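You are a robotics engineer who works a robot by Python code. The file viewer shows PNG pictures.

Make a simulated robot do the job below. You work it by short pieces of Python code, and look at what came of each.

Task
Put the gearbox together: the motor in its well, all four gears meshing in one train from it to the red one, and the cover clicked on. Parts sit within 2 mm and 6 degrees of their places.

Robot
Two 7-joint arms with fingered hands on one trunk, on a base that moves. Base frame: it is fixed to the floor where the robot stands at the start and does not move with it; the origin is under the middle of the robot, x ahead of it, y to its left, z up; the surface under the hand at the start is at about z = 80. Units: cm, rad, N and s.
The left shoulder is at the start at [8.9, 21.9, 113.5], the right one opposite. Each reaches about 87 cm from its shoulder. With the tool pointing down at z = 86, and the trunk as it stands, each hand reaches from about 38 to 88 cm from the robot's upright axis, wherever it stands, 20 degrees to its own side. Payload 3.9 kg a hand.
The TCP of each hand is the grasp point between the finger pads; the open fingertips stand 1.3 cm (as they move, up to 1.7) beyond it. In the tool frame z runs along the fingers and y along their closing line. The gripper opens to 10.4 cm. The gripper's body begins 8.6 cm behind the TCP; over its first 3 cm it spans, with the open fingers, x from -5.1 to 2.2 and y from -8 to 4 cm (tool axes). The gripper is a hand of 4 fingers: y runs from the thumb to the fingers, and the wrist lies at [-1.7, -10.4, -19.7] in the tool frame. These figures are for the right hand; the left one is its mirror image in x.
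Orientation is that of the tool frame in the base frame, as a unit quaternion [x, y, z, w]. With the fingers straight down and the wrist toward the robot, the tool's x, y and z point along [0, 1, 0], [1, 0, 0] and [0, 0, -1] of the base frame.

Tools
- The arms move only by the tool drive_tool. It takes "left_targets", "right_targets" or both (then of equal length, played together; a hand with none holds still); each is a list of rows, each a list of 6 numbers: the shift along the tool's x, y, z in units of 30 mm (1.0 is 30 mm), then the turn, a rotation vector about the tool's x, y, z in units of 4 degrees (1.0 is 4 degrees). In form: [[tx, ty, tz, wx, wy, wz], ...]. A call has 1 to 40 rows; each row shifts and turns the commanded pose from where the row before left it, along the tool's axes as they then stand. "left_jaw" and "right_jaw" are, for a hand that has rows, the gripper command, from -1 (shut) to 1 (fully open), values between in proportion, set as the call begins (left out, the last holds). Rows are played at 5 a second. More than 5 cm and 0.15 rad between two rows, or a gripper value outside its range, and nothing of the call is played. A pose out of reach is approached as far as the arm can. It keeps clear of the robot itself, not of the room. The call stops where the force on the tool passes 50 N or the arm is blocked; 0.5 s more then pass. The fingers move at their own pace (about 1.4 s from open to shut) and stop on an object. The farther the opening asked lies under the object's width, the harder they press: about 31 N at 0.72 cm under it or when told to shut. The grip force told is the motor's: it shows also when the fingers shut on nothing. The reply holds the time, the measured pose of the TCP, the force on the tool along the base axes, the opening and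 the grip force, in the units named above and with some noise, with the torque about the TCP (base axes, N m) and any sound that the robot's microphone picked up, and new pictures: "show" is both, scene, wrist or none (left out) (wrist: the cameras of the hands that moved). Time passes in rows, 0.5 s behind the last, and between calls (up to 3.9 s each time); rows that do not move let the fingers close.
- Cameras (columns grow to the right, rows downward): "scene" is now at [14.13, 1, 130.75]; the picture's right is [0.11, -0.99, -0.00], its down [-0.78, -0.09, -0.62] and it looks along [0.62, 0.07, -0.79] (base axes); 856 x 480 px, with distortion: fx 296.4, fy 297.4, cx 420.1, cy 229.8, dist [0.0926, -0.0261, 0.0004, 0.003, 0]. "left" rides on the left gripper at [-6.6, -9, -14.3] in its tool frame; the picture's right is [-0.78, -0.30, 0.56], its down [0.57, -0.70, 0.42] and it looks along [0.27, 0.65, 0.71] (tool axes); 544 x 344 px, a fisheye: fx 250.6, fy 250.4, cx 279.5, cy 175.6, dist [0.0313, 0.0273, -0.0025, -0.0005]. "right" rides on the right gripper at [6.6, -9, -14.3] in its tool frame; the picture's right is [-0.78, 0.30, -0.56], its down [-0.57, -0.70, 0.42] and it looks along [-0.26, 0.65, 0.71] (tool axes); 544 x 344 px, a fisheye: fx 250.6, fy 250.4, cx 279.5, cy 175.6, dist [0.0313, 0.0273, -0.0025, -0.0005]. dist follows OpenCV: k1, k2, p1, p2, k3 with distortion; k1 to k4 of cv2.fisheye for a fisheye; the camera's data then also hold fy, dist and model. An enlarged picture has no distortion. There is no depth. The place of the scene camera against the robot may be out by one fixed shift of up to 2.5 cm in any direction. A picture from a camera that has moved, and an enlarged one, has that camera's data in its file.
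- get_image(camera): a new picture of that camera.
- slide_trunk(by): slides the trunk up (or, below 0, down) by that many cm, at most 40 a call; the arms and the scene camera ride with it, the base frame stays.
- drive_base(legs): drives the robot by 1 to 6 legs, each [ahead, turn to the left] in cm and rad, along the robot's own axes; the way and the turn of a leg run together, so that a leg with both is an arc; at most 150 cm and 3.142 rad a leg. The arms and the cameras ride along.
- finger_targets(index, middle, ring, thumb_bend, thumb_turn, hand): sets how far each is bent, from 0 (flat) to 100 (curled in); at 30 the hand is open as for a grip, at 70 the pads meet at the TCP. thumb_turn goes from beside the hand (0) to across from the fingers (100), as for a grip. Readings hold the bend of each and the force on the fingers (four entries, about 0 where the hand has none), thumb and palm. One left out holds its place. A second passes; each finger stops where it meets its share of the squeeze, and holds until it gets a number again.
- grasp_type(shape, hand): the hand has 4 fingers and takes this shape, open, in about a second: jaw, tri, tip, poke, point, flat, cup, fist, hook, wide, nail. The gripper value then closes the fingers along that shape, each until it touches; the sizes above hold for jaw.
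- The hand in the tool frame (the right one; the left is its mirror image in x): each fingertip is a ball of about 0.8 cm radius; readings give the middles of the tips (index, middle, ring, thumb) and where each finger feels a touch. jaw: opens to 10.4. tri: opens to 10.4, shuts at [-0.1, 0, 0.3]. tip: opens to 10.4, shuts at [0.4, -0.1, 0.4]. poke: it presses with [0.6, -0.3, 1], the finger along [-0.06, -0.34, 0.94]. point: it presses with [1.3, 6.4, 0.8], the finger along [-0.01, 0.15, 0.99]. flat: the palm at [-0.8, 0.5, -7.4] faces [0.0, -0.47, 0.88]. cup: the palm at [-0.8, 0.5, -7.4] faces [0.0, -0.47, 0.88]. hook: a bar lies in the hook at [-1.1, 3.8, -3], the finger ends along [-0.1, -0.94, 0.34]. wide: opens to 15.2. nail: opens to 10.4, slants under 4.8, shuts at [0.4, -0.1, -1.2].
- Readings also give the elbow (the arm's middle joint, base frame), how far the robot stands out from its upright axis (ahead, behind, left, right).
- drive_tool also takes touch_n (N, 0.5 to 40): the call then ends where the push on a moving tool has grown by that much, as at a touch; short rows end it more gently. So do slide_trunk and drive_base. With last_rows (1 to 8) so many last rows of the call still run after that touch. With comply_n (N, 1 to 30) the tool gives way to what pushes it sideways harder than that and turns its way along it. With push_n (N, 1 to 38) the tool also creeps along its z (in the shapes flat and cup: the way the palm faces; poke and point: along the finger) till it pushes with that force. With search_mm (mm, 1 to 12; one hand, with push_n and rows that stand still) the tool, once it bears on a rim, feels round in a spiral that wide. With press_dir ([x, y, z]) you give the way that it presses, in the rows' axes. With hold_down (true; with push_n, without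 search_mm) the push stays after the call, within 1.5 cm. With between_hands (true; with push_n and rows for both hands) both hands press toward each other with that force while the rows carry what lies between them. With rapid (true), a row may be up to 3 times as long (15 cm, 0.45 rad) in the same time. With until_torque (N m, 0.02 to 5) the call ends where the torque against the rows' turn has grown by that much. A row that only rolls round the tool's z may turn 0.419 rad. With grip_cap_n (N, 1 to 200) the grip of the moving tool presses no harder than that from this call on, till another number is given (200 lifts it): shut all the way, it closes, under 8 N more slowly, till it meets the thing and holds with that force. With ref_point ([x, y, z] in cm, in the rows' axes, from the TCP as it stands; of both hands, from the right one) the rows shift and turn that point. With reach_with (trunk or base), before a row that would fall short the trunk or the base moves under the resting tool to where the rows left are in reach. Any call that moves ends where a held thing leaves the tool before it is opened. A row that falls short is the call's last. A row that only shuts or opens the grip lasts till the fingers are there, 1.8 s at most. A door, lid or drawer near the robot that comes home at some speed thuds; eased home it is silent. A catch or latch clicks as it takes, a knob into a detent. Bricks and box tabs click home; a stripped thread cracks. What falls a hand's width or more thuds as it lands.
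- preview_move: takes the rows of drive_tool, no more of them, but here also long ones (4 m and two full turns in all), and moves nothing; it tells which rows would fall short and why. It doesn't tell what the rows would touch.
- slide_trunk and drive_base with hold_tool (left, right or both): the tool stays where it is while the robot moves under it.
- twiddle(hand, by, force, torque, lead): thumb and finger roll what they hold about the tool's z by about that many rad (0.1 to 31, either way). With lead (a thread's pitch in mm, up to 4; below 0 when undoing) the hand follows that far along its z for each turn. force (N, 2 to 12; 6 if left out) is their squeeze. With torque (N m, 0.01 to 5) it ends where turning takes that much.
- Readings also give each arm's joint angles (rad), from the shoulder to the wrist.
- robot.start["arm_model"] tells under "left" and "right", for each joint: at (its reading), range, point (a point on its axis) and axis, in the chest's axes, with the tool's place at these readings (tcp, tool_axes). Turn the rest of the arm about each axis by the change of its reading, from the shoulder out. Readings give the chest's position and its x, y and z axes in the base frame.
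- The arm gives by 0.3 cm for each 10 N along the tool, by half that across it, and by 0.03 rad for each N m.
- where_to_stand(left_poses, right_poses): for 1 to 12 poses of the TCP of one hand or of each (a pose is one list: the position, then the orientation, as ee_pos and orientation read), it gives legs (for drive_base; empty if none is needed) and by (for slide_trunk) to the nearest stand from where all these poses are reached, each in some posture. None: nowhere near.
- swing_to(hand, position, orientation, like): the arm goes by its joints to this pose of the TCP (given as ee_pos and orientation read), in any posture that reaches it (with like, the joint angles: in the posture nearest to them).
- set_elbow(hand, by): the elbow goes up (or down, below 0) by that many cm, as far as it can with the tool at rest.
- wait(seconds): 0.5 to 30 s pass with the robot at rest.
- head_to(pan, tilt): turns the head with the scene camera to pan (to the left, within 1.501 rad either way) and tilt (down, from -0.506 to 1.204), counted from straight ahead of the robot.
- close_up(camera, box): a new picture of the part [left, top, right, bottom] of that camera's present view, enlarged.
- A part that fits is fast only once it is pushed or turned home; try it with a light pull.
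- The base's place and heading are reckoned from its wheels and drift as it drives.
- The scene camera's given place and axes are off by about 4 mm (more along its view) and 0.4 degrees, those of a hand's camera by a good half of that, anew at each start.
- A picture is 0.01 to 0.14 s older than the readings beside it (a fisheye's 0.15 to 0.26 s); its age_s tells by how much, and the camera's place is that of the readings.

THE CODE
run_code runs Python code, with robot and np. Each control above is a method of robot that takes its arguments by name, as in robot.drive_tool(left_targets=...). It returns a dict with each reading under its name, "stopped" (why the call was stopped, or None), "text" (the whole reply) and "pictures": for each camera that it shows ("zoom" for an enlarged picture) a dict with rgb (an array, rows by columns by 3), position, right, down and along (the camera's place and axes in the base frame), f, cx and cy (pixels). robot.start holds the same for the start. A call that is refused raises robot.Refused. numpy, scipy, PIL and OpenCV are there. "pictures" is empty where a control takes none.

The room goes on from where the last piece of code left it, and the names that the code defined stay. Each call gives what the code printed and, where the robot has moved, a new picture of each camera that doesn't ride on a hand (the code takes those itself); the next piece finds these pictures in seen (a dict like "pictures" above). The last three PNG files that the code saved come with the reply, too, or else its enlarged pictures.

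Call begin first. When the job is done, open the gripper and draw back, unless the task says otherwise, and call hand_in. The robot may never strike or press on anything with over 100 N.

Request:
begin()

```text
The code runs in /workdir/runs/start0.
time_s: 0.0
left_ee_pos: [59.93, 8.51, 113.09]
left_orientation: [0.707, 0.707, -0.001, -0.001]
left_wrist_force: [-0.1, -0.5, 0.8]
left_ft_torque: [0.01, -0.02, 0.01]
left_gripper_width: 10.37
left_grasp_force: 0.0
left_shape: jaw
left_bend: [30.0, 30.0, 30.0, 30.0, 98.0]
left_finger forces: [0.0, 0.0, 0.0, 0.1, 0.0, 0.0]
left_fingertips: [[-1.11, 5.91, 0.34], [1.09, 5.97, 0.41], [3.52, 6.1, -0.03], [-0.04, -6.0, 0.17]]
left_joint angles: [1.196, 0.6, -0.492, 1.843, 0.787, -1.979, 0.934]
left_elbow: [36.07, 31.12, 108.19]
right_ee_pos: [49.79, -34.71, 106.0]
right_orientation: [0.707, 0.707, 0.001, 0.001]
right_wrist_force: [-0.4, -0.1, 0.5]
right_ft_torque: [0.0, 0.0, -0.01]
right_gripper_width: 10.35
right_grasp_force: 0.1
right_shape: jaw
right_bend: [30.0, 30.0, 30.0, 30.0, 98.0]
right_finger forces: [0.1, 0.0, 0.0, 0.1, 0.0, 0.1]
right_fingertips: [[1.22, 5.94, 0.29], [-1.06, 6.06, 0.45], [-3.53, 5.94, 0.01], [-0.02, -5.99, 0.15]]
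right_joint angles: [-0.084, 1.723, 0.408, 1.88, -1.541, 1.223, -2.779]
right_elbow: [9.43, -50.77, 117.67]
trunk travel left (down, up): [-57.5, 36.5]
robot x, y, heading: [-0.03, 0.1, 0.003]
stands out: [67.8, 23.5, 38.5, 57.5]
chest position: [-0.0, 0.01, 112.22]
chest axes: [[1.0, 0.0, -0.0002], [0.0, 1.0, 0.0001], [0.0002, -0.0001, 1.0]]
head pan, tilt: [0.112, 0.904]
at 0 s; pictures: scene
```

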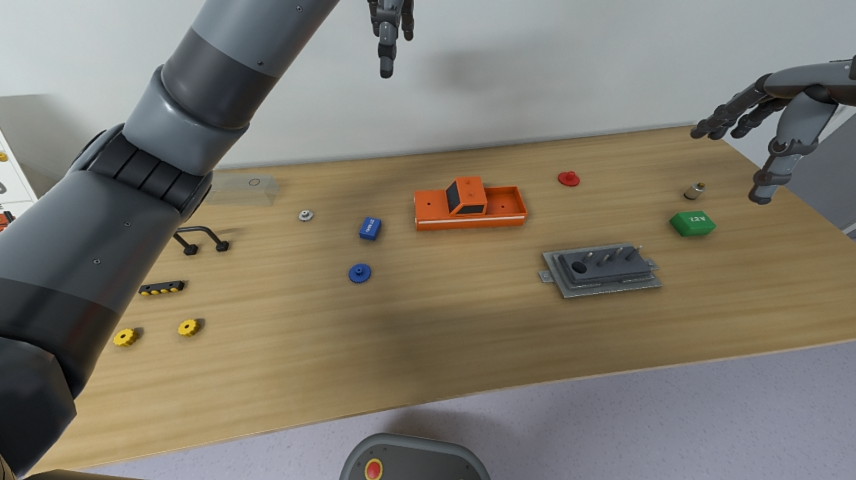

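```python
from PIL import Image
import json
print(robot.start.keys())
print(robot.start['arm_model'])
def save(p,name):
    Image.fromarray(p['rgb']).save(name)
r=robot.close_up(camera='scene',box=[520,215,690,315]); save(r['pictures']['zoom'],'a.png')
print({k:v for k,v in r['pictures']['zoom'].items() if k!='rgb'}, r['pictures']['zoom']['rgb'].shape)
r=robot.close_up(camera='scene',box=[530,150,740,260]); save(r['pictures']['zoom'],'b.png')
r=robot.close_up(camera='scene',box=[170,155,410,300]); save(r['pictures']['zoom'],'c.png')
print({k:v for k,v in robot.start['pictures']['scene'].items() if k!='rgb'})
```

```text
dict_keys(['stopped', 'text', 'time_s', 'left_ee_pos', 'left_orientation', 'left_wrist_force', 'left_ft_torque', 'left_gripper_width', 'left_grasp_force', 'left_shape', 'left_bend', 'left_finger forces', 'left_fingertips', 'left_joint angles', 'left_elbow', 'right_ee_pos', 'right_orientation', 'right_wrist_force', 'right_ft_torque', 'right_gripper_width', 'right_grasp_force', 'right_shape', 'right_bend', 'right_finger forces', 'right_fingertips', 'right_joint angles', 'right_elbow', 'trunk travel left (down, up)', 'robot x, y, heading', 'stands out', 'chest position', 'chest axes', 'head pan, tilt', 'pictures', 'arm_model'])
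{'left': {'at': [1.1959, 0.60109, -0.49253, 1.84254, 0.78662, -1.97851, 0.93445], 'range': [[-1.15192, 2.96706], [-0.40143, 2.56563], [-2.56563, 2.56563], [0.03491, 2.51327], [-2.86234, 2.86234], [-2.00713, 2.00713], [-3.00197, 3.00197]], 'point': [[6.98, 15.37, 0.01], [8.89, 21.93, 1.25], [16.6, 25.29, -0.89], [35.94, 31.15, -4.08], [41.01, 23.68, 2.73], [49.55, 10.24, 20.65], [52.86, 10.24, 16.26]], 'axis': [[0.0001, -0.9554, -0.2954], [0.366, -0.2749, 0.8891], [-0.8887, -0.3866, 0.2463], [0.0702, -0.6457, -0.7604], [-0.1978, 0.7381, -0.645], [-0.6427, -0.5945, -0.4832], [-0.601, 0.0002, 0.7992]], 'slides': [False, False, False, False, False, False, False], 'tcp': [59.98, 8.55, 0.99], 'tool_axes': [[-0.0002, 1.0, -0.0003], [1.0, 0.0002, -0.001], [-0.001, -0.0003, -1.0]]}, 'right': {'at': [-0.08395, 1.72299, 0.40806, 1.87885, -1.54165, 1.22278, -2.77804], 'range': [[-1.15192, 2.96706], [-0.40143, 2.56563], [-2.56563, 2.56563], [0.03491, 2.51327], [-2.86234, 2.86234], [-2.00713, 2.00713], [-3.00197, 3.00197]], 'point': [[6.98, -15.34, 0.01], [6.81, -22.29, 0.02], [6.7, -30.86, 1.34], [9.27, -50.76, 5.36], [19.98, -49.88, 8.88], [39.24, -36.36, 13.51], [42.55, -36.36, 9.11]], 'axis': [[-0.0001, -0.9553, 0.2956], [-0.9965, 0.0248, 0.0799], [-0.0124, -0.9883, 0.1522], [-0.3194, 0.1482, 0.936], [0.9067, 0.335, 0.2564], [-0.2847, 0.9344, -0.214], [0.6018, 0.0005, -0.7986]], 'slides': [False, False, False, False, False, False, False], 'tcp': [49.69, -34.67, -6.15], 'tool_axes': [[-0.0008, 1.0, 0.0], [1.0, 0.0008, 0.0], [0.0, 0.0, -1.0]]}}
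{'position': array([ 14.13,   1.  , 130.75]), 'right': array([ 1.120e-01, -9.937e-01, -1.000e-04]), 'down': array([-0.7805, -0.0879, -0.619 ]), 'along': array([ 0.6151,  0.0694, -0.7854]), 'f': 1450.6, 'cx': -433.6, 'cy': 71.1, 'age_s': 0.038} (479, 856, 3)
{'position': array([ 14.13,   1.  , 130.75]), 'right': array([ 1.120e-01, -9.937e-01, -1.000e-04]), 'down': array([-0.7805, -0.0879, -0.619 ]), 'along': array([ 0.6151,  0.0694, -0.7854]), 'f': 296.4, 'cx': 420.1, 'cy': 229.8, 'fy': 297.4, 'dist': array([ 0.0926, -0.0261,  0.0004,  0.003 ,  0.    ]), 'model': 'radial', 'age_s': 0.038}
at 0 s; pictures: a.png, b.png, c.png
```

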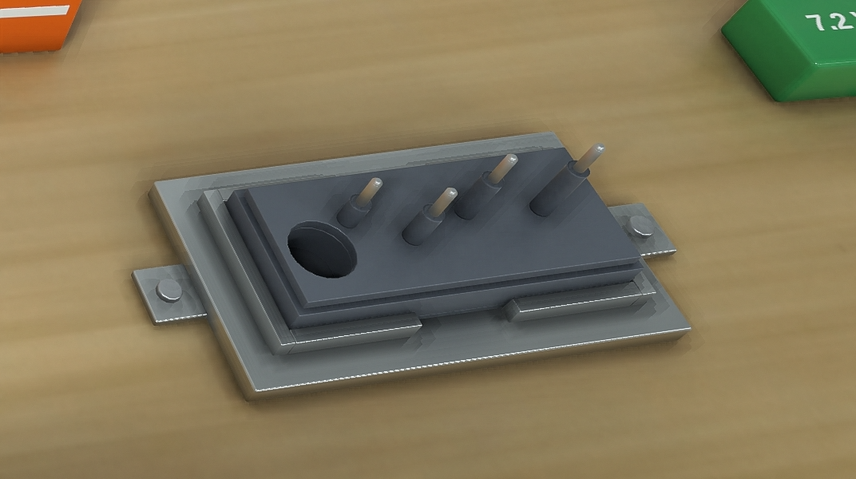

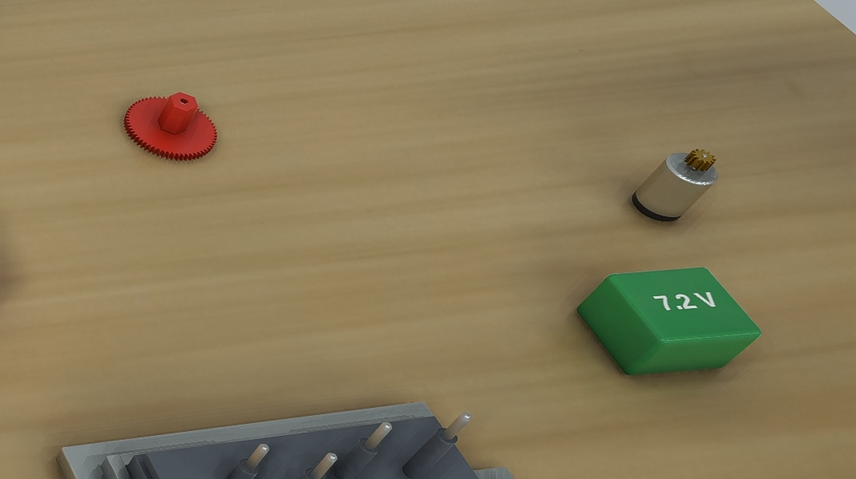

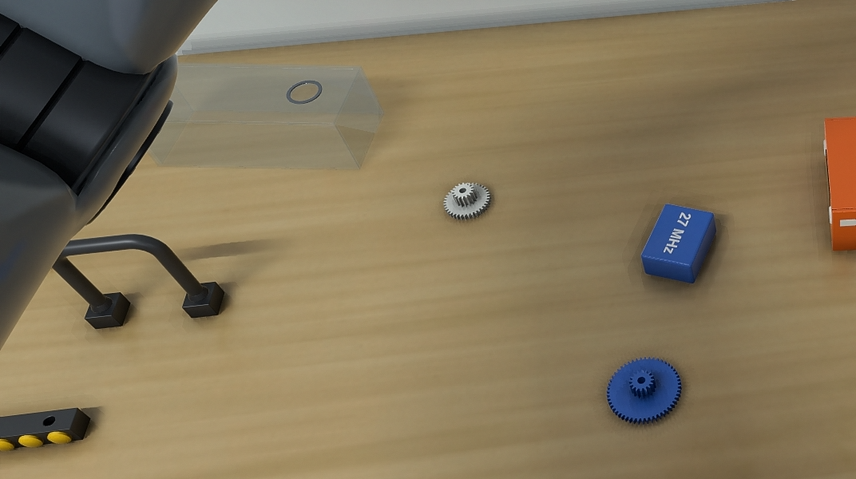

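```python
r=robot.close_up(camera='scene',box=[80,260,260,370]); save(r['pictures']['zoom'],'a.png')
r=robot.close_up(camera='scene',box=[390,160,550,250]); save(r['pictures']['zoom'],'b.png')
r=robot.close_up(camera='scene',box=[0,120,120,240]); save(r['pictures']['zoom'],'c.png')
print(robot.start['text'])
```

```text
time_s: 0.0
left_ee_pos: [59.93, 8.51, 113.09]
left_orientation: [0.707, 0.707, -0.001, -0.001]
left_wrist_force: [-0.1, -0.5, 0.8]
left_ft_torque: [0.01, -0.02, 0.01]
left_gripper_width: 10.37
left_grasp_force: 0.0
left_shape: jaw
left_bend: [30.0, 30.0, 30.0, 30.0, 98.0]
left_finger forces: [0.0, 0.0, 0.0, 0.1, 0.0, 0.0]
left_fingertips: [[-1.11, 5.91, 0.34], [1.09, 5.97, 0.41], [3.52, 6.1, -0.03], [-0.04, -6.0, 0.17]]
left_joint angles: [1.196, 0.6, -0.492, 1.843, 0.787, -1.979, 0.934]
left_elbow: [36.07, 31.12, 108.19]
right_ee_pos: [49.79, -34.71, 106.0]
right_orientation: [0.707, 0.707, 0.001, 0.001]
right_wrist_force: [-0.4, -0.1, 0.5]
right_ft_torque: [0.0, 0.0, -0.01]
right_gripper_width: 10.35
right_grasp_force: 0.1
right_shape: jaw
right_bend: [30.0, 30.0, 30.0, 30.0, 98.0]
right_finger forces: [0.1, 0.0, 0.0, 0.1, 0.0, 0.1]
right_fingertips: [[1.22, 5.94, 0.29], [-1.06, 6.06, 0.45], [-3.53, 5.94, 0.01], [-0.02, -5.99, 0.15]]
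right_joint angles: [-0.084, 1.723, 0.408, 1.88, -1.541, 1.223, -2.779]
right_elbow: [9.43, -50.77, 117.67]
trunk travel left (down, up): [-57.5, 36.5]
robot x, y, heading: [-0.03, 0.1, 0.003]
stands out: [67.8, 23.5, 38.5, 57.5]
chest position: [-0.0, 0.01, 112.22]
chest axes: [[1.0, 0.0, -0.0002], [0.0, 1.0, 0.0001], [0.0002, -0.0001, 1.0]]
head pan, tilt: [0.112, 0.904]
at 0 s; pictures: a.png, b.png, c.png
```

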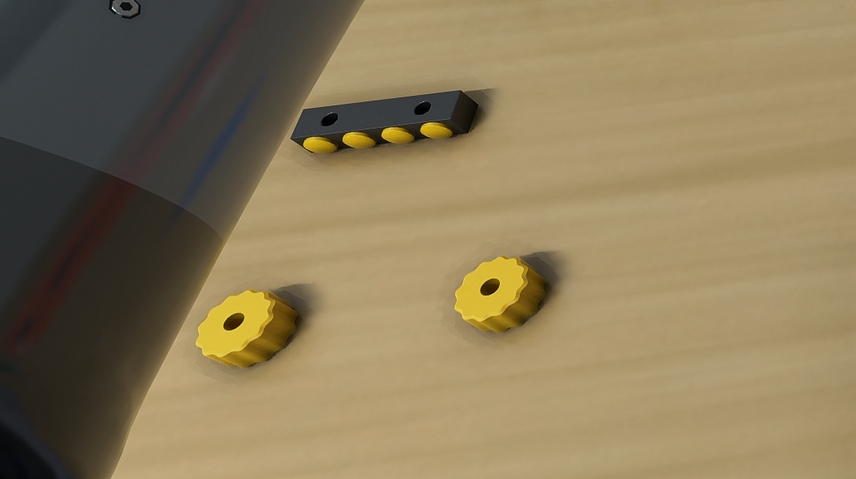

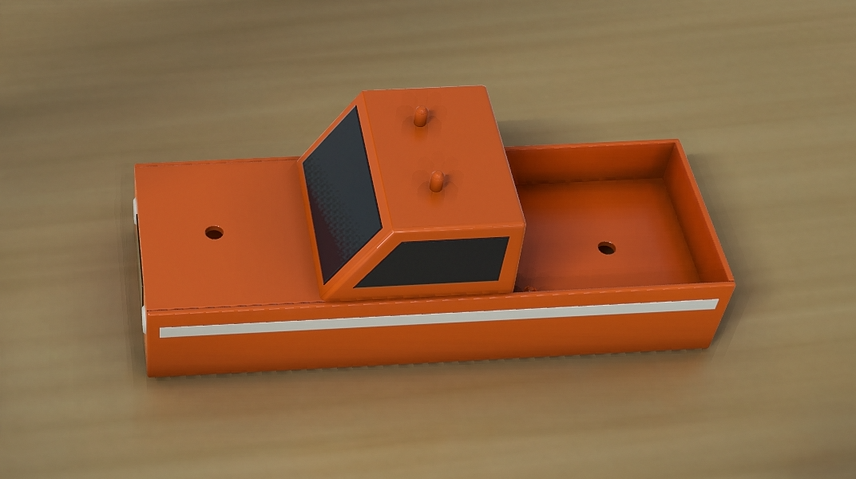

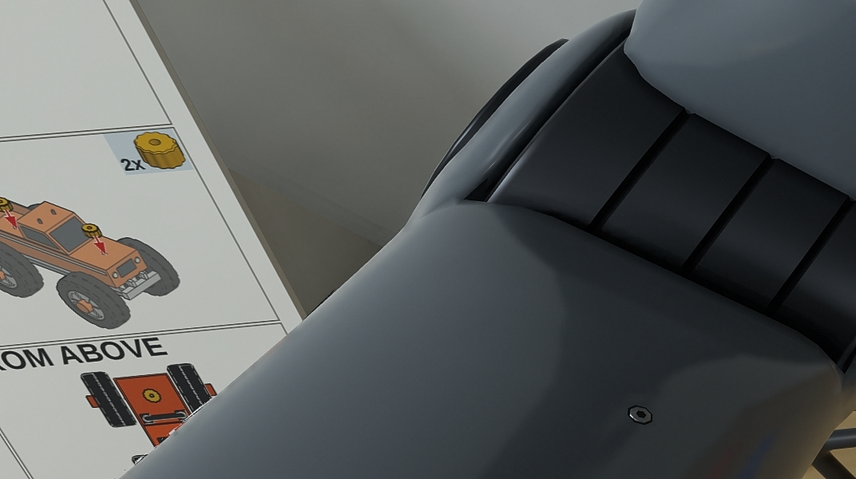

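```python
import cv2
from scipy.spatial.transform import Rotation as Rot
np.set_printoptions(precision=3,suppress=True,linewidth=160)
def ray(p,u,v):
    f=p['f'];fy=p.get('fy',f)
    K=np.array([[f,0,p['cx']],[0,fy,p['cy']],[0,0,1.]])
    pt=np.array([[[u,v]]],float)
    if 'dist' in p and p.get('model')=='radial':
        x,y=cv2.undistortPointsIter(pt,K,np.array(p['dist'],float),None,None,(3,100,1e-10))[0,0]
    elif 'dist' in p:
        x,y=cv2.fisheye.undistortPoints(pt,K,np.array(p['dist'],float)[:4])[0,0]
    else:
        x,y=(u-p['cx'])/f,(v-p['cy'])/fy
    d=x*np.array(p['right'])+y*np.array(p['down'])+np.array(p['along'])
    return np.array(p['position'],float),d/np.linalg.norm(d)
def onz(p,u,v,z):
    o,d=ray(p,u,v); return o+d*(z-o[2])/d[2]
def proj(p,X):
    X=np.atleast_2d(np.array(X,float))-np.array(p['position'])
    M=np.array([p['right'],p['down'],p['along']],float)
    c=X@M.T
    f=p['f'];fy=p.get('fy',f)
    K=np.array([[f,0,p['cx']],[0,fy,p['cy']],[0,0,1.]])
    if 'dist' in p and p.get('model')=='radial':
        return cv2.projectPoints(c.reshape(-1,1,3),np.zeros(3),np.zeros(3),K,np.array(p['dist'],float))[0].reshape(-1,2)
    elif 'dist' in p:
        return cv2.fisheye.projectPoints(c.reshape(-1,1,3),np.zeros(3),np.zeros(3),K,np.array(p['dist'],float)[:4])[0].reshape(-1,2)
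    return np.c_[c[:,0]/c[:,2]*f+p['cx'],c[:,1]/c[:,2]*fy+p['cy']]
def tri(obs):
    A=np.zeros((3,3));b=np.zeros(3)
    rs=[ray(*o) for o in obs]
    for o,d in rs:
        P=np.eye(3)-np.outer(d,d);A+=P;b+=P@o
    X=np.linalg.solve(A,b)
    return X,[float(np.linalg.norm((np.eye(3)-np.outer(d,d))@(X-o))) for o,d in rs]
S0=robot.start['pictures']['scene']
for n,(u,v) in dict(red=(568,180),motor=(690,196),white=(306,216),blue=(360,273),cover=(240,200),well=(579,270),batt=(690,226),rx=(370,231),truck=(470,215),plateL=(565,297),plateR=(661,286),tblfront=(430,404),tblback=(430,153)).items():
    print(n,onz(S0,u,v,80))
r=robot.head_to(pan=1.0,tilt=0.6)
```

```text
red [ 73.244 -28.597  80.   ]
motor [ 70.254 -53.566  80.   ]
white [54.914 31.328 80.   ]
blue [41.952 15.935 80.   ]
cover [57.889 47.723 80.   ]
well [ 47.554 -25.912  80.   ]
batt [ 61.158 -50.007  80.   ]
rx [52.331 16.255 80.   ]
truck [59.357 -5.241 80.   ]
plateL [ 41.476 -22.259  80.   ]
plateR [ 45.914 -39.304  80.   ]
tblfront [21.89   0.464 80.   ]
tblback [80.486  5.793 80.   ]
at 2 s; pictures: scene
```

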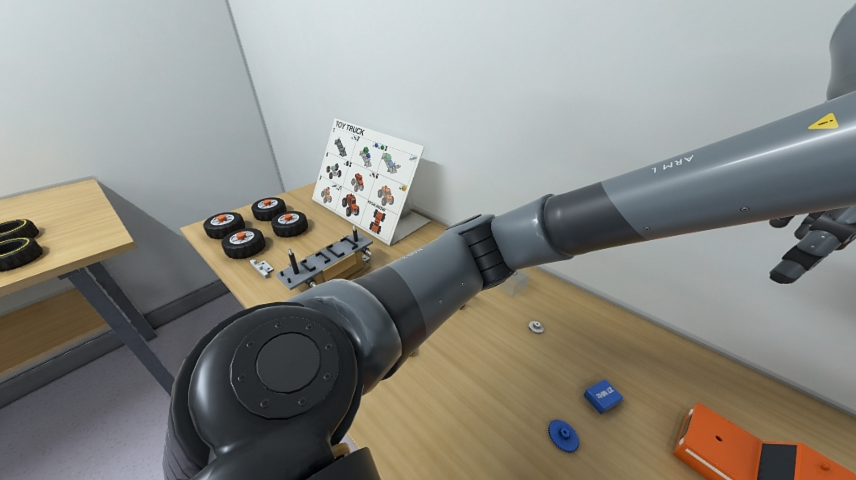

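```python
r=robot.close_up(camera='scene',box=[280,110,460,250]); save(r['pictures']['zoom'],'a.png')
r=robot.close_up(camera='scene',box=[190,185,410,320]); save(r['pictures']['zoom'],'b.png')
r=robot.head_to(pan=-0.7,tilt=0.8); save(r['pictures']['scene'],'c.png')
```

```text
at 4 s; pictures: scene, a.png, b.png, c.png
```

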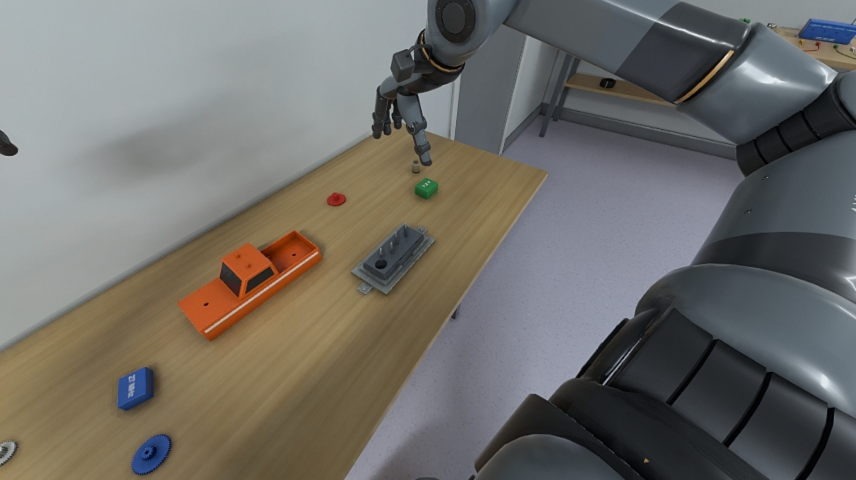

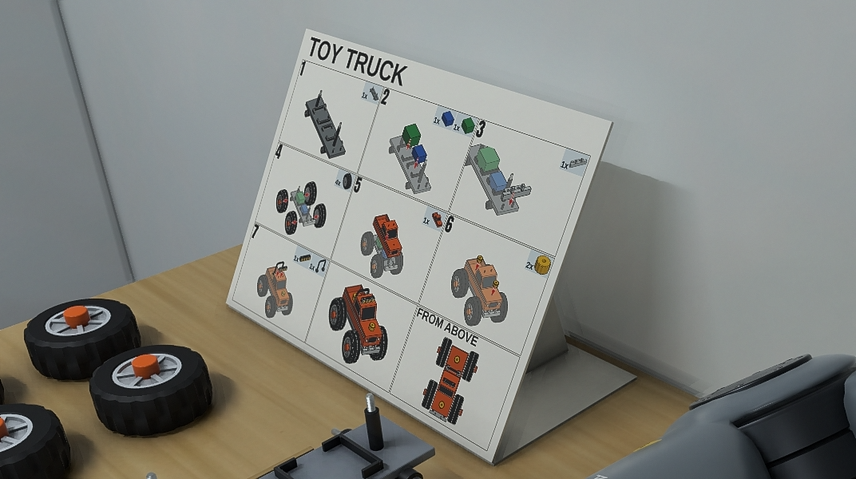

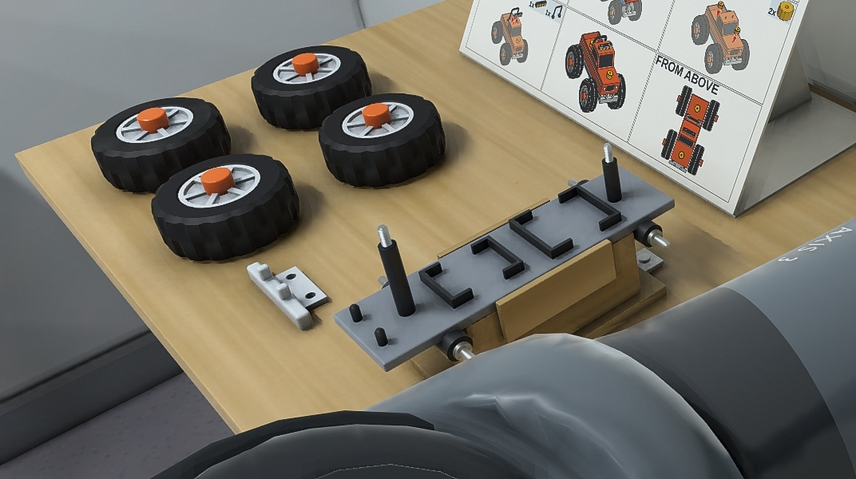

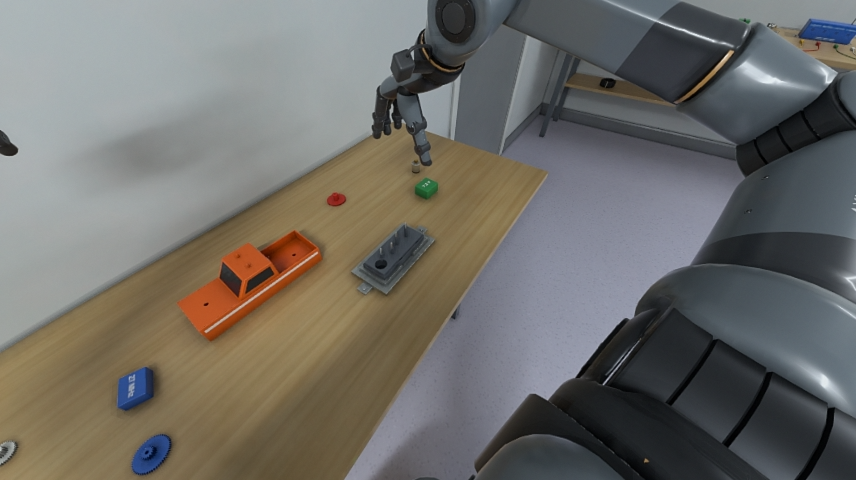

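```python
L={}
def upd(r):
    L.update({k:v for k,v in r.items() if k!='pictures'}); return r
upd(r)
def pose(h):
    return np.array(L[h+'_ee_pos'],float),Rot.from_quat(L[h+'_orientation'])
def rows_between(p0,R0,p1,R1,step=2.0,astep=0.1,n=None):
    dR=(R0.inv()*R1).as_rotvec()
    if n is None:
        n=int(max(1,np.ceil(np.linalg.norm(p1-p0)/step),np.ceil(np.linalg.norm(dR)/astep)))
    rows=[]
    for i in range(n):
        Ri=R0*Rot.from_rotvec(dR*i/n)
        rows.append([float(x) for x in np.r_[Ri.inv().apply((p1-p0)/n)/3.0,dR/n/np.radians(4)]])
    return rows
def brief(h,r=None):
    r=r or L
    print(h,'t',r.get('time_s'),'pos',r[h+'_ee_pos'],'q',r[h+'_orientation'],'F',r[h+'_wrist_force'],'T',r[h+'_ft_torque'],'w',r[h+'_gripper_width'],'g',r[h+'_grasp_force'],'stop',r.get('stopped'))
def extra(r):
    keys=set(robot.start.keys())
    for ln in r['text'].split('\n'):
        if ln.split(':')[0] not in keys: print('  >',ln)
def move(h,p1=None,R1=None,step=2.0,astep=0.1,jaw=None,quiet=False,**kw):
    p0,R0=pose(h)
    p1=p0 if p1 is None else np.array(p1,float); R1=R0 if R1 is None else R1
    rows=rows_between(p0,R0,p1,R1,step,astep)
    while rows:
        a={h+'_targets':rows[:40]}; rows=rows[40:]
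        if jaw is not None: a[h+'_jaw']=jaw
        r=upd(robot.drive_tool(**a,**kw))
        if r['stopped']: break
    if not quiet: brief(h); extra(r)
    return r
def prev(h,p1,R1,step=4.0,astep=0.14):
    p0,R0=pose(h)
    r=robot.preview_move(**{h+'_targets':rows_between(p0,R0,np.array(p1,float),R1,step,astep)})
    print(r['text']); return r
RD=Rot.from_matrix(np.array([[0,1,0],[1,0,0],[0,0,-1.]]).T)
def RZ(deg): return Rot.from_euler('z',deg,degrees=True)*RD
def img(c):
    r=robot.get_image(camera=c); return r['pictures'][c]
def zoom(c,box):
    return robot.close_up(camera=c,box=[int(round(b)) for b in box])['pictures']['zoom']
a=img('left');save(a,'a.png');b=img('right');save(b,'b.png')
print({k:v for k,v in a.items() if k!='rgb'})
prev('left',[45,45,110],RZ(20))
```

```text
{'position': array([ 50.87,   1.85, 127.62]), 'right': array([-0.296, -0.777, -0.555]), 'down': array([-0.702,  0.571, -0.425]), 'along': array([ 0.648,  0.264, -0.715]), 'f': 250.6, 'cx': 279.5, 'cy': 175.6, 'fy': 250.4, 'dist': array([ 0.031,  0.027, -0.003, -0.001]), 'model': 'fisheye', 'age_s': 0.237}
every row is in reach
left fingertips at the last pose, as now bent (base frame): [[51.0, 45.9, 109.8], [50.3, 48.1, 109.7], [49.5, 50.3, 110.1], [39.4, 43.0, 110.0]]
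at 4 s; pictures: scene, a.png, b.png
```

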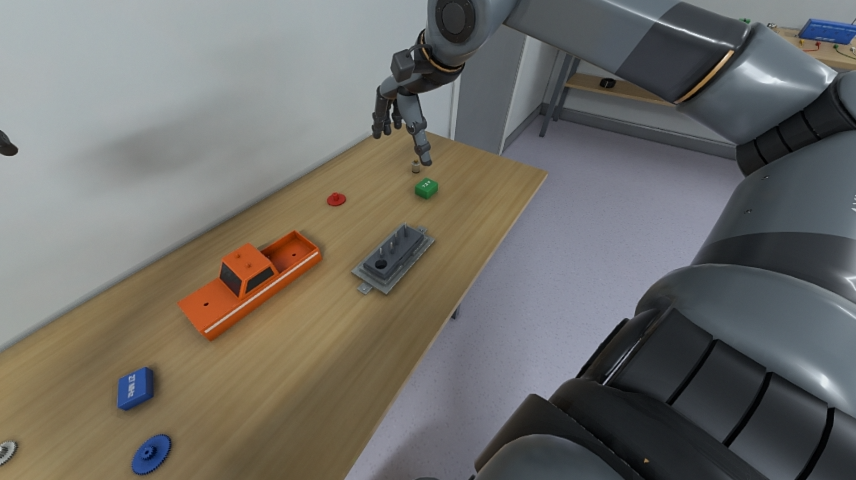

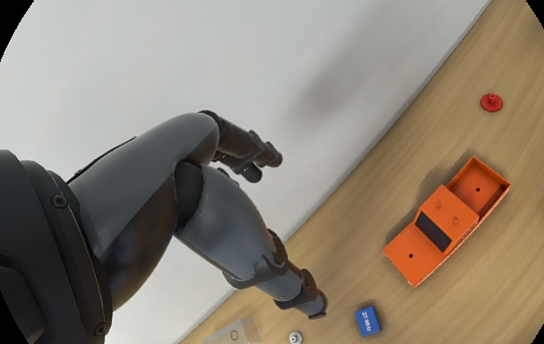

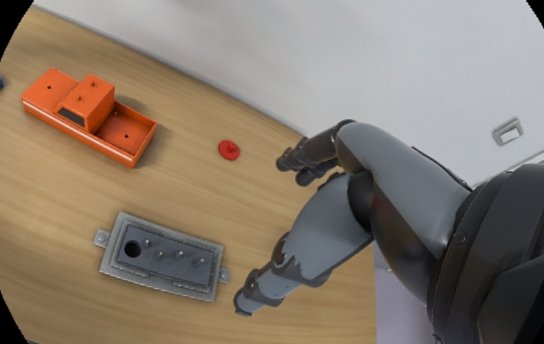

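```python
r=move('left',[40,55,112],RZ(30),step=3)
r=upd(robot.head_to(pan=0.35,tilt=0.85))
a=img('left');save(a,'a.png')
print(L['left_joint angles'],L['left_elbow'])
```

```text
left t 7.6 pos [40.08, 55.11, 112.04] q [0.501, 0.865, 0.001, 0.003] F [-0.1, 0.5, -0.4] T [0.0, 0.0, 0.02] w 10.37 g 0.0 stop None
  > left joints allow a turn about the tool's z of: [1.92, -1.047]
[-0.204, 1.293, 0.906, 2.073, 1.182, -1.813, 0.607] [5.38, 50.76, 106.58]
at 9 s; pictures: scene, a.png
```

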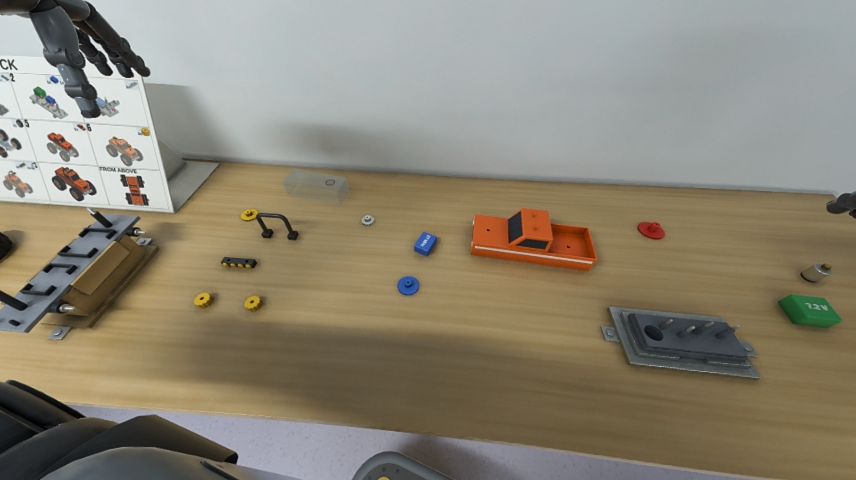

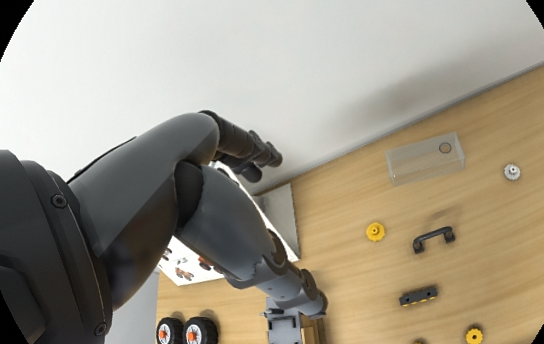

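```python
S1=img('scene')
def zc(c,u,v,w=144):
    H,W=(480,856) if c=='scene' else (344,544)
    h=w*H/W
    return zoom(c,[max(0,u-w/2),max(0,v-h/2),min(W,u+w/2),min(H,v+h/2)])
Z1=zc('scene',300,205,160);save(Z1,'a.png')
Z2=zc('scene',390,250,160);save(Z2,'b.png')
Z3=zc('left',440,195,190);save(Z3,'c.png')
print(onz(S1,249,215,80),onz(S1,368,221,80),onz(S1,408,286,80),onz(S1,315,195,80))
```

```text
[46.867 58.035 80.   ] [54.678 31.171 80.   ] [41.708 15.913 80.   ] [58.17  47.754 80.   ]
at 9 s; pictures: a.png, b.png, c.png
```

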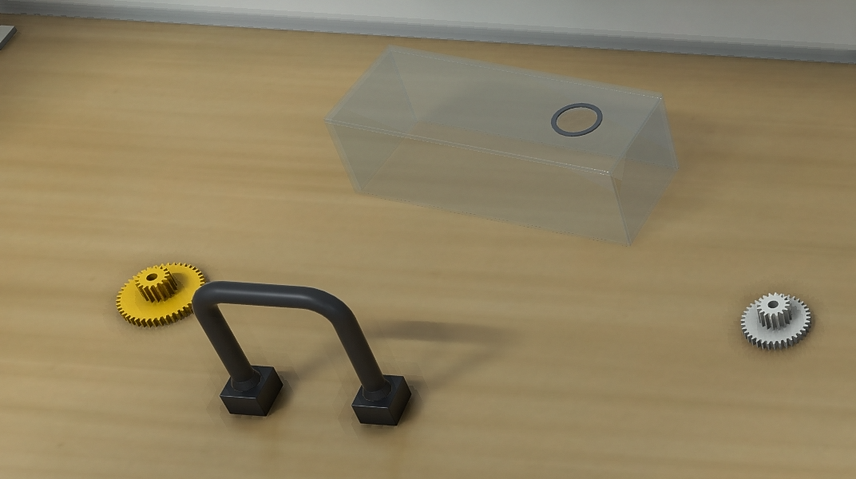

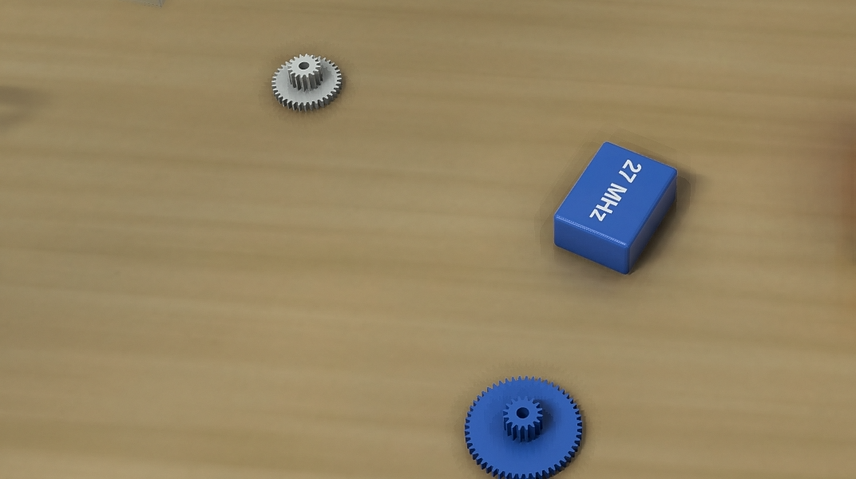

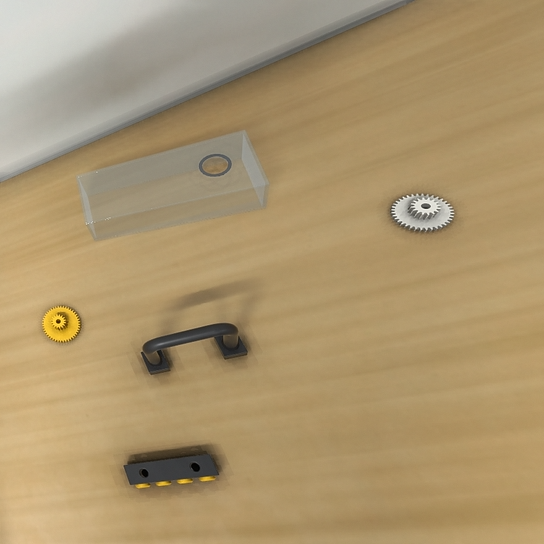

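```python
r=move('right',[47,-38,96],RZ(0))
r=upd(robot.head_to(pan=-0.6,tilt=0.9))
a=img('right');save(a,'a.png')
print(proj(a,[[46,-30,82]]))
u,v=proj(a,[[46,-30,82]])[0]
G1=zoom('right',[u-110,v-90,u+110,v+90]);save(G1,'b.png')
print({k:v for k,v in G1.items() if k!='rgb'},G1['rgb'].shape)
for i in range(5):
    p=img('right'); print(p['position'],p['along'],p['right'])
```

```text
right t 10.8 pos [46.81, -38.09, 96.11] q [0.706, 0.708, 0.002, 0.001] F [-0.4, 0.2, -0.2] T [0.02, 0.01, -0.01] w 10.35 g 0.1 stop None
  > right joints allow a turn about the tool's z of: [0.698, 0.0]
[[150.33  226.021]]
{'position': array([ 37.74, -31.28, 110.49]), 'right': array([ 0.296, -0.777,  0.556]), 'down': array([-0.701, -0.572, -0.426]), 'along': array([ 0.649, -0.263, -0.714]), 'f': 388.2, 'cx': 574.3, 'cy': 145.5, 'age_s': 0.164} (544, 544, 3)
[ 37.74 -31.28 110.49] [ 0.649 -0.263 -0.714] [ 0.296 -0.777  0.556]
[ 37.74 -31.28 110.49] [ 0.649 -0.263 -0.714] [ 0.296 -0.777  0.556]
[ 37.74 -31.28 110.49] [ 0.649 -0.263 -0.714] [ 0.296 -0.777  0.556]
[ 37.74 -31.28 110.49] [ 0.649 -0.263 -0.714] [ 0.296 -0.777  0.556]
[ 37.74 -31.28 110.49] [ 0.649 -0.263 -0.714] [ 0.296 -0.777  0.556]
at 12 s; pictures: scene, a.png, b.png
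```

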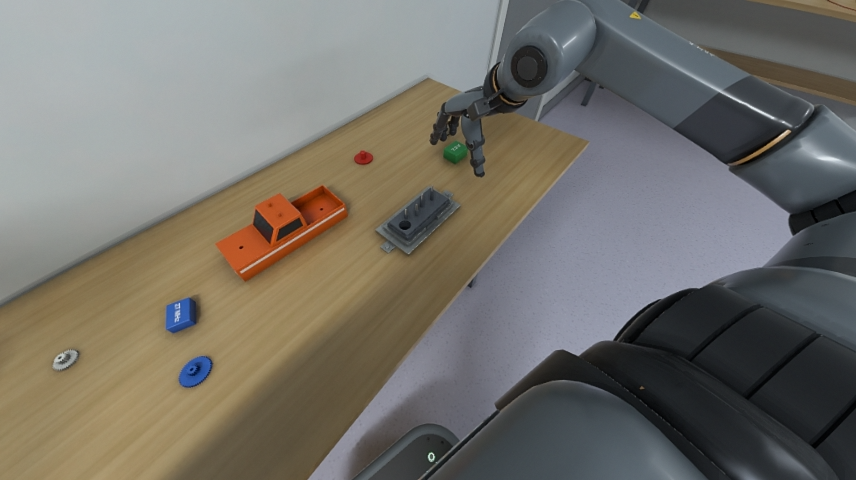

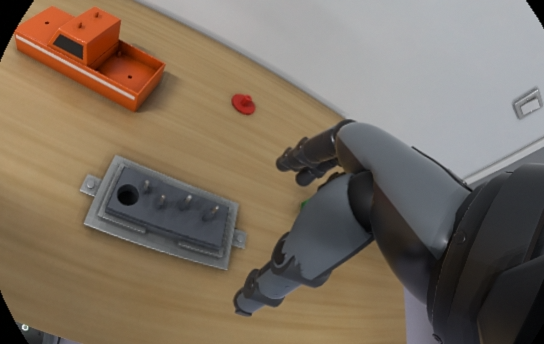

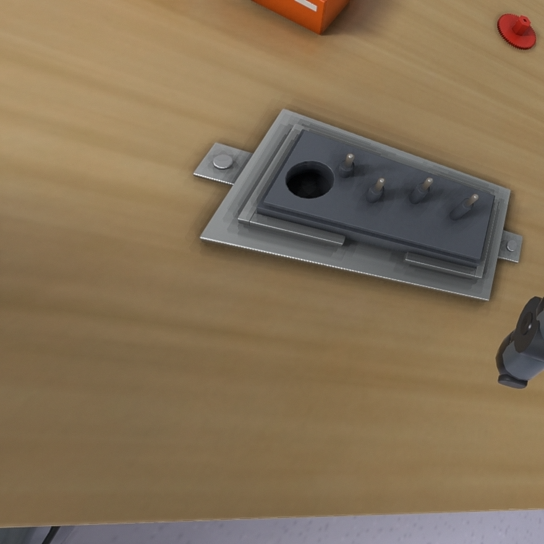

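```python
print(L['right_joint angles'])
r=move('right',[47,-40,112],RZ(0),step=3)
q=np.array(L['right_joint angles']);print(q)
like=q.copy();like[4]+=np.pi;like[5]*=-1;like[6]+=np.pi
try:
    r=upd(robot.swing_to(hand='right',position=[47,-40,112],orientation=list(RZ(0).as_quat()),like=[float(x) for x in like]))
    brief('right');extra(r);print(L['right_joint angles'],L['right_elbow'])
except robot.Refused as e: print('refused',e)
```

```text
[-0.339, 1.408, 0.531, 1.997, -1.778, 1.189, -2.875]
right t 14.2 pos [47.1, -39.85, 111.98] q [0.706, 0.708, 0.001, 0.001] F [1.6, -0.6, 0.0] T [-0.02, 0.02, 0.0] w 10.38 g 0.0 stop None
  > right joints allow a turn about the tool's z of: [2.269, 0.0]
[-0.152  1.628  0.681  1.763 -1.522  1.447 -2.95 ]
right t 19.4 pos [46.95, -40.02, 112.06] q [0.708, 0.706, -0.001, -0.001] F [0.0, -0.7, 0.0] T [0.02, 0.0, 0.03] w 10.39 g 0.0 stop None
[-0.171, 1.552, 0.71, 2.164, 1.532, -1.482, 0.546] [7.59, -51.26, 113.98]
at 19 s; pictures: scene
```

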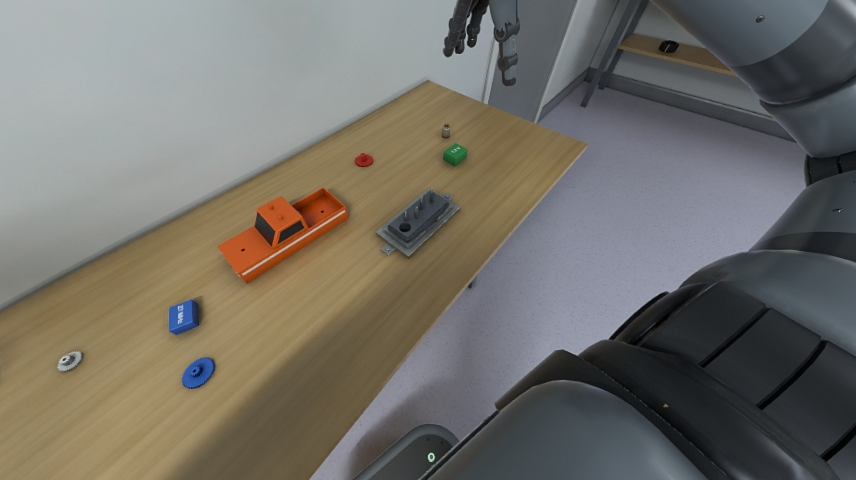

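```python
def zat(c,X,w=91,p=None):
    p=p or img(c)
    u,v=proj(p,[X])[0]
    H,W=(480,856) if c=='scene' else (344,544)
    h=w*H/W if c=='scene' else w
    l=min(max(0,u-w/2),W-w);t=min(max(0,v-h/2),H-h)
    return zoom(c,[l,t,l+w,t+h])
GB=np.array([46.3,-29.8,84.])
V=[]
for i,yaw in enumerate([-35,15,70]):
    R=RZ(yaw); P=GB-R.apply([6,0.7,8.0])
    r=move('right',P,R,step=2.5)
    r=upd(robot.wait(seconds=0.5)); brief('right')
    z=zat('right',GB,150); V.append(z)
    Image.fromarray(z['rgb']).resize((1088,1088),Image.BICUBIC).save('abc'[i]+'.png')
    print(z['position'],z['f'],z['rgb'].shape)
```

```text
right t 22.5 pos [42.31, -34.2, 91.97] q [0.887, 0.461, 0.004, 0.001] F [0.9, -0.1, -0.4] T [0.0, -0.02, 0.02] w 10.39 g 0.2 stop None
  > right joints allow a turn about the tool's z of: [0.175, -4.538]
right t 23.1 pos [42.34, -34.23, 91.96] q [0.887, 0.463, 0.003, 0.0] F [0.2, 1.4, 0.1] T [0.03, 0.01, 0.0] w 10.39 g 0.0 stop None
[ 38.61 -23.69 106.17] 717.8 (544, 544, 3)
right t 25.3 pos [47.16, -35.77, 91.89] q [0.608, 0.794, 0.001, 0.001] F [-0.5, 0.3, 0.6] T [-0.03, 0.0, -0.02] w 10.39 g 0.1 stop None
  > right joints allow a turn about the tool's z of: [1.047, -3.491]
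right t 25.8 pos [47.16, -35.79, 91.88] q [0.608, 0.794, -0.002, -0.001] F [0.0, -0.4, 0.1] T [0.04, 0.01, 0.01] w 10.39 g 0.2 stop None
[ 36.76 -31.76 106.11] 716.4 (544, 544, 3)
right t 28.1 pos [51.75, -32.6, 92.08] q [0.173, 0.985, -0.001, 0.001] F [-0.5, 1.1, -0.2] T [-0.03, 0.01, 0.01] w 10.39 g 0.1 stop None
  > right joints allow a turn about the tool's z of: [2.094, -2.618]
right t 28.6 pos [51.72, -32.62, 92.09] q [0.174, 0.985, 0.0, 0.001] F [0.3, -0.1, 0.8] T [-0.02, 0.0, -0.01] w 10.39 g 0.0 stop None
[ 42.43 -38.74 106.25] 714.6 (544, 544, 3)
at 29 s; pictures: scene, a.png, b.png, c.png
```

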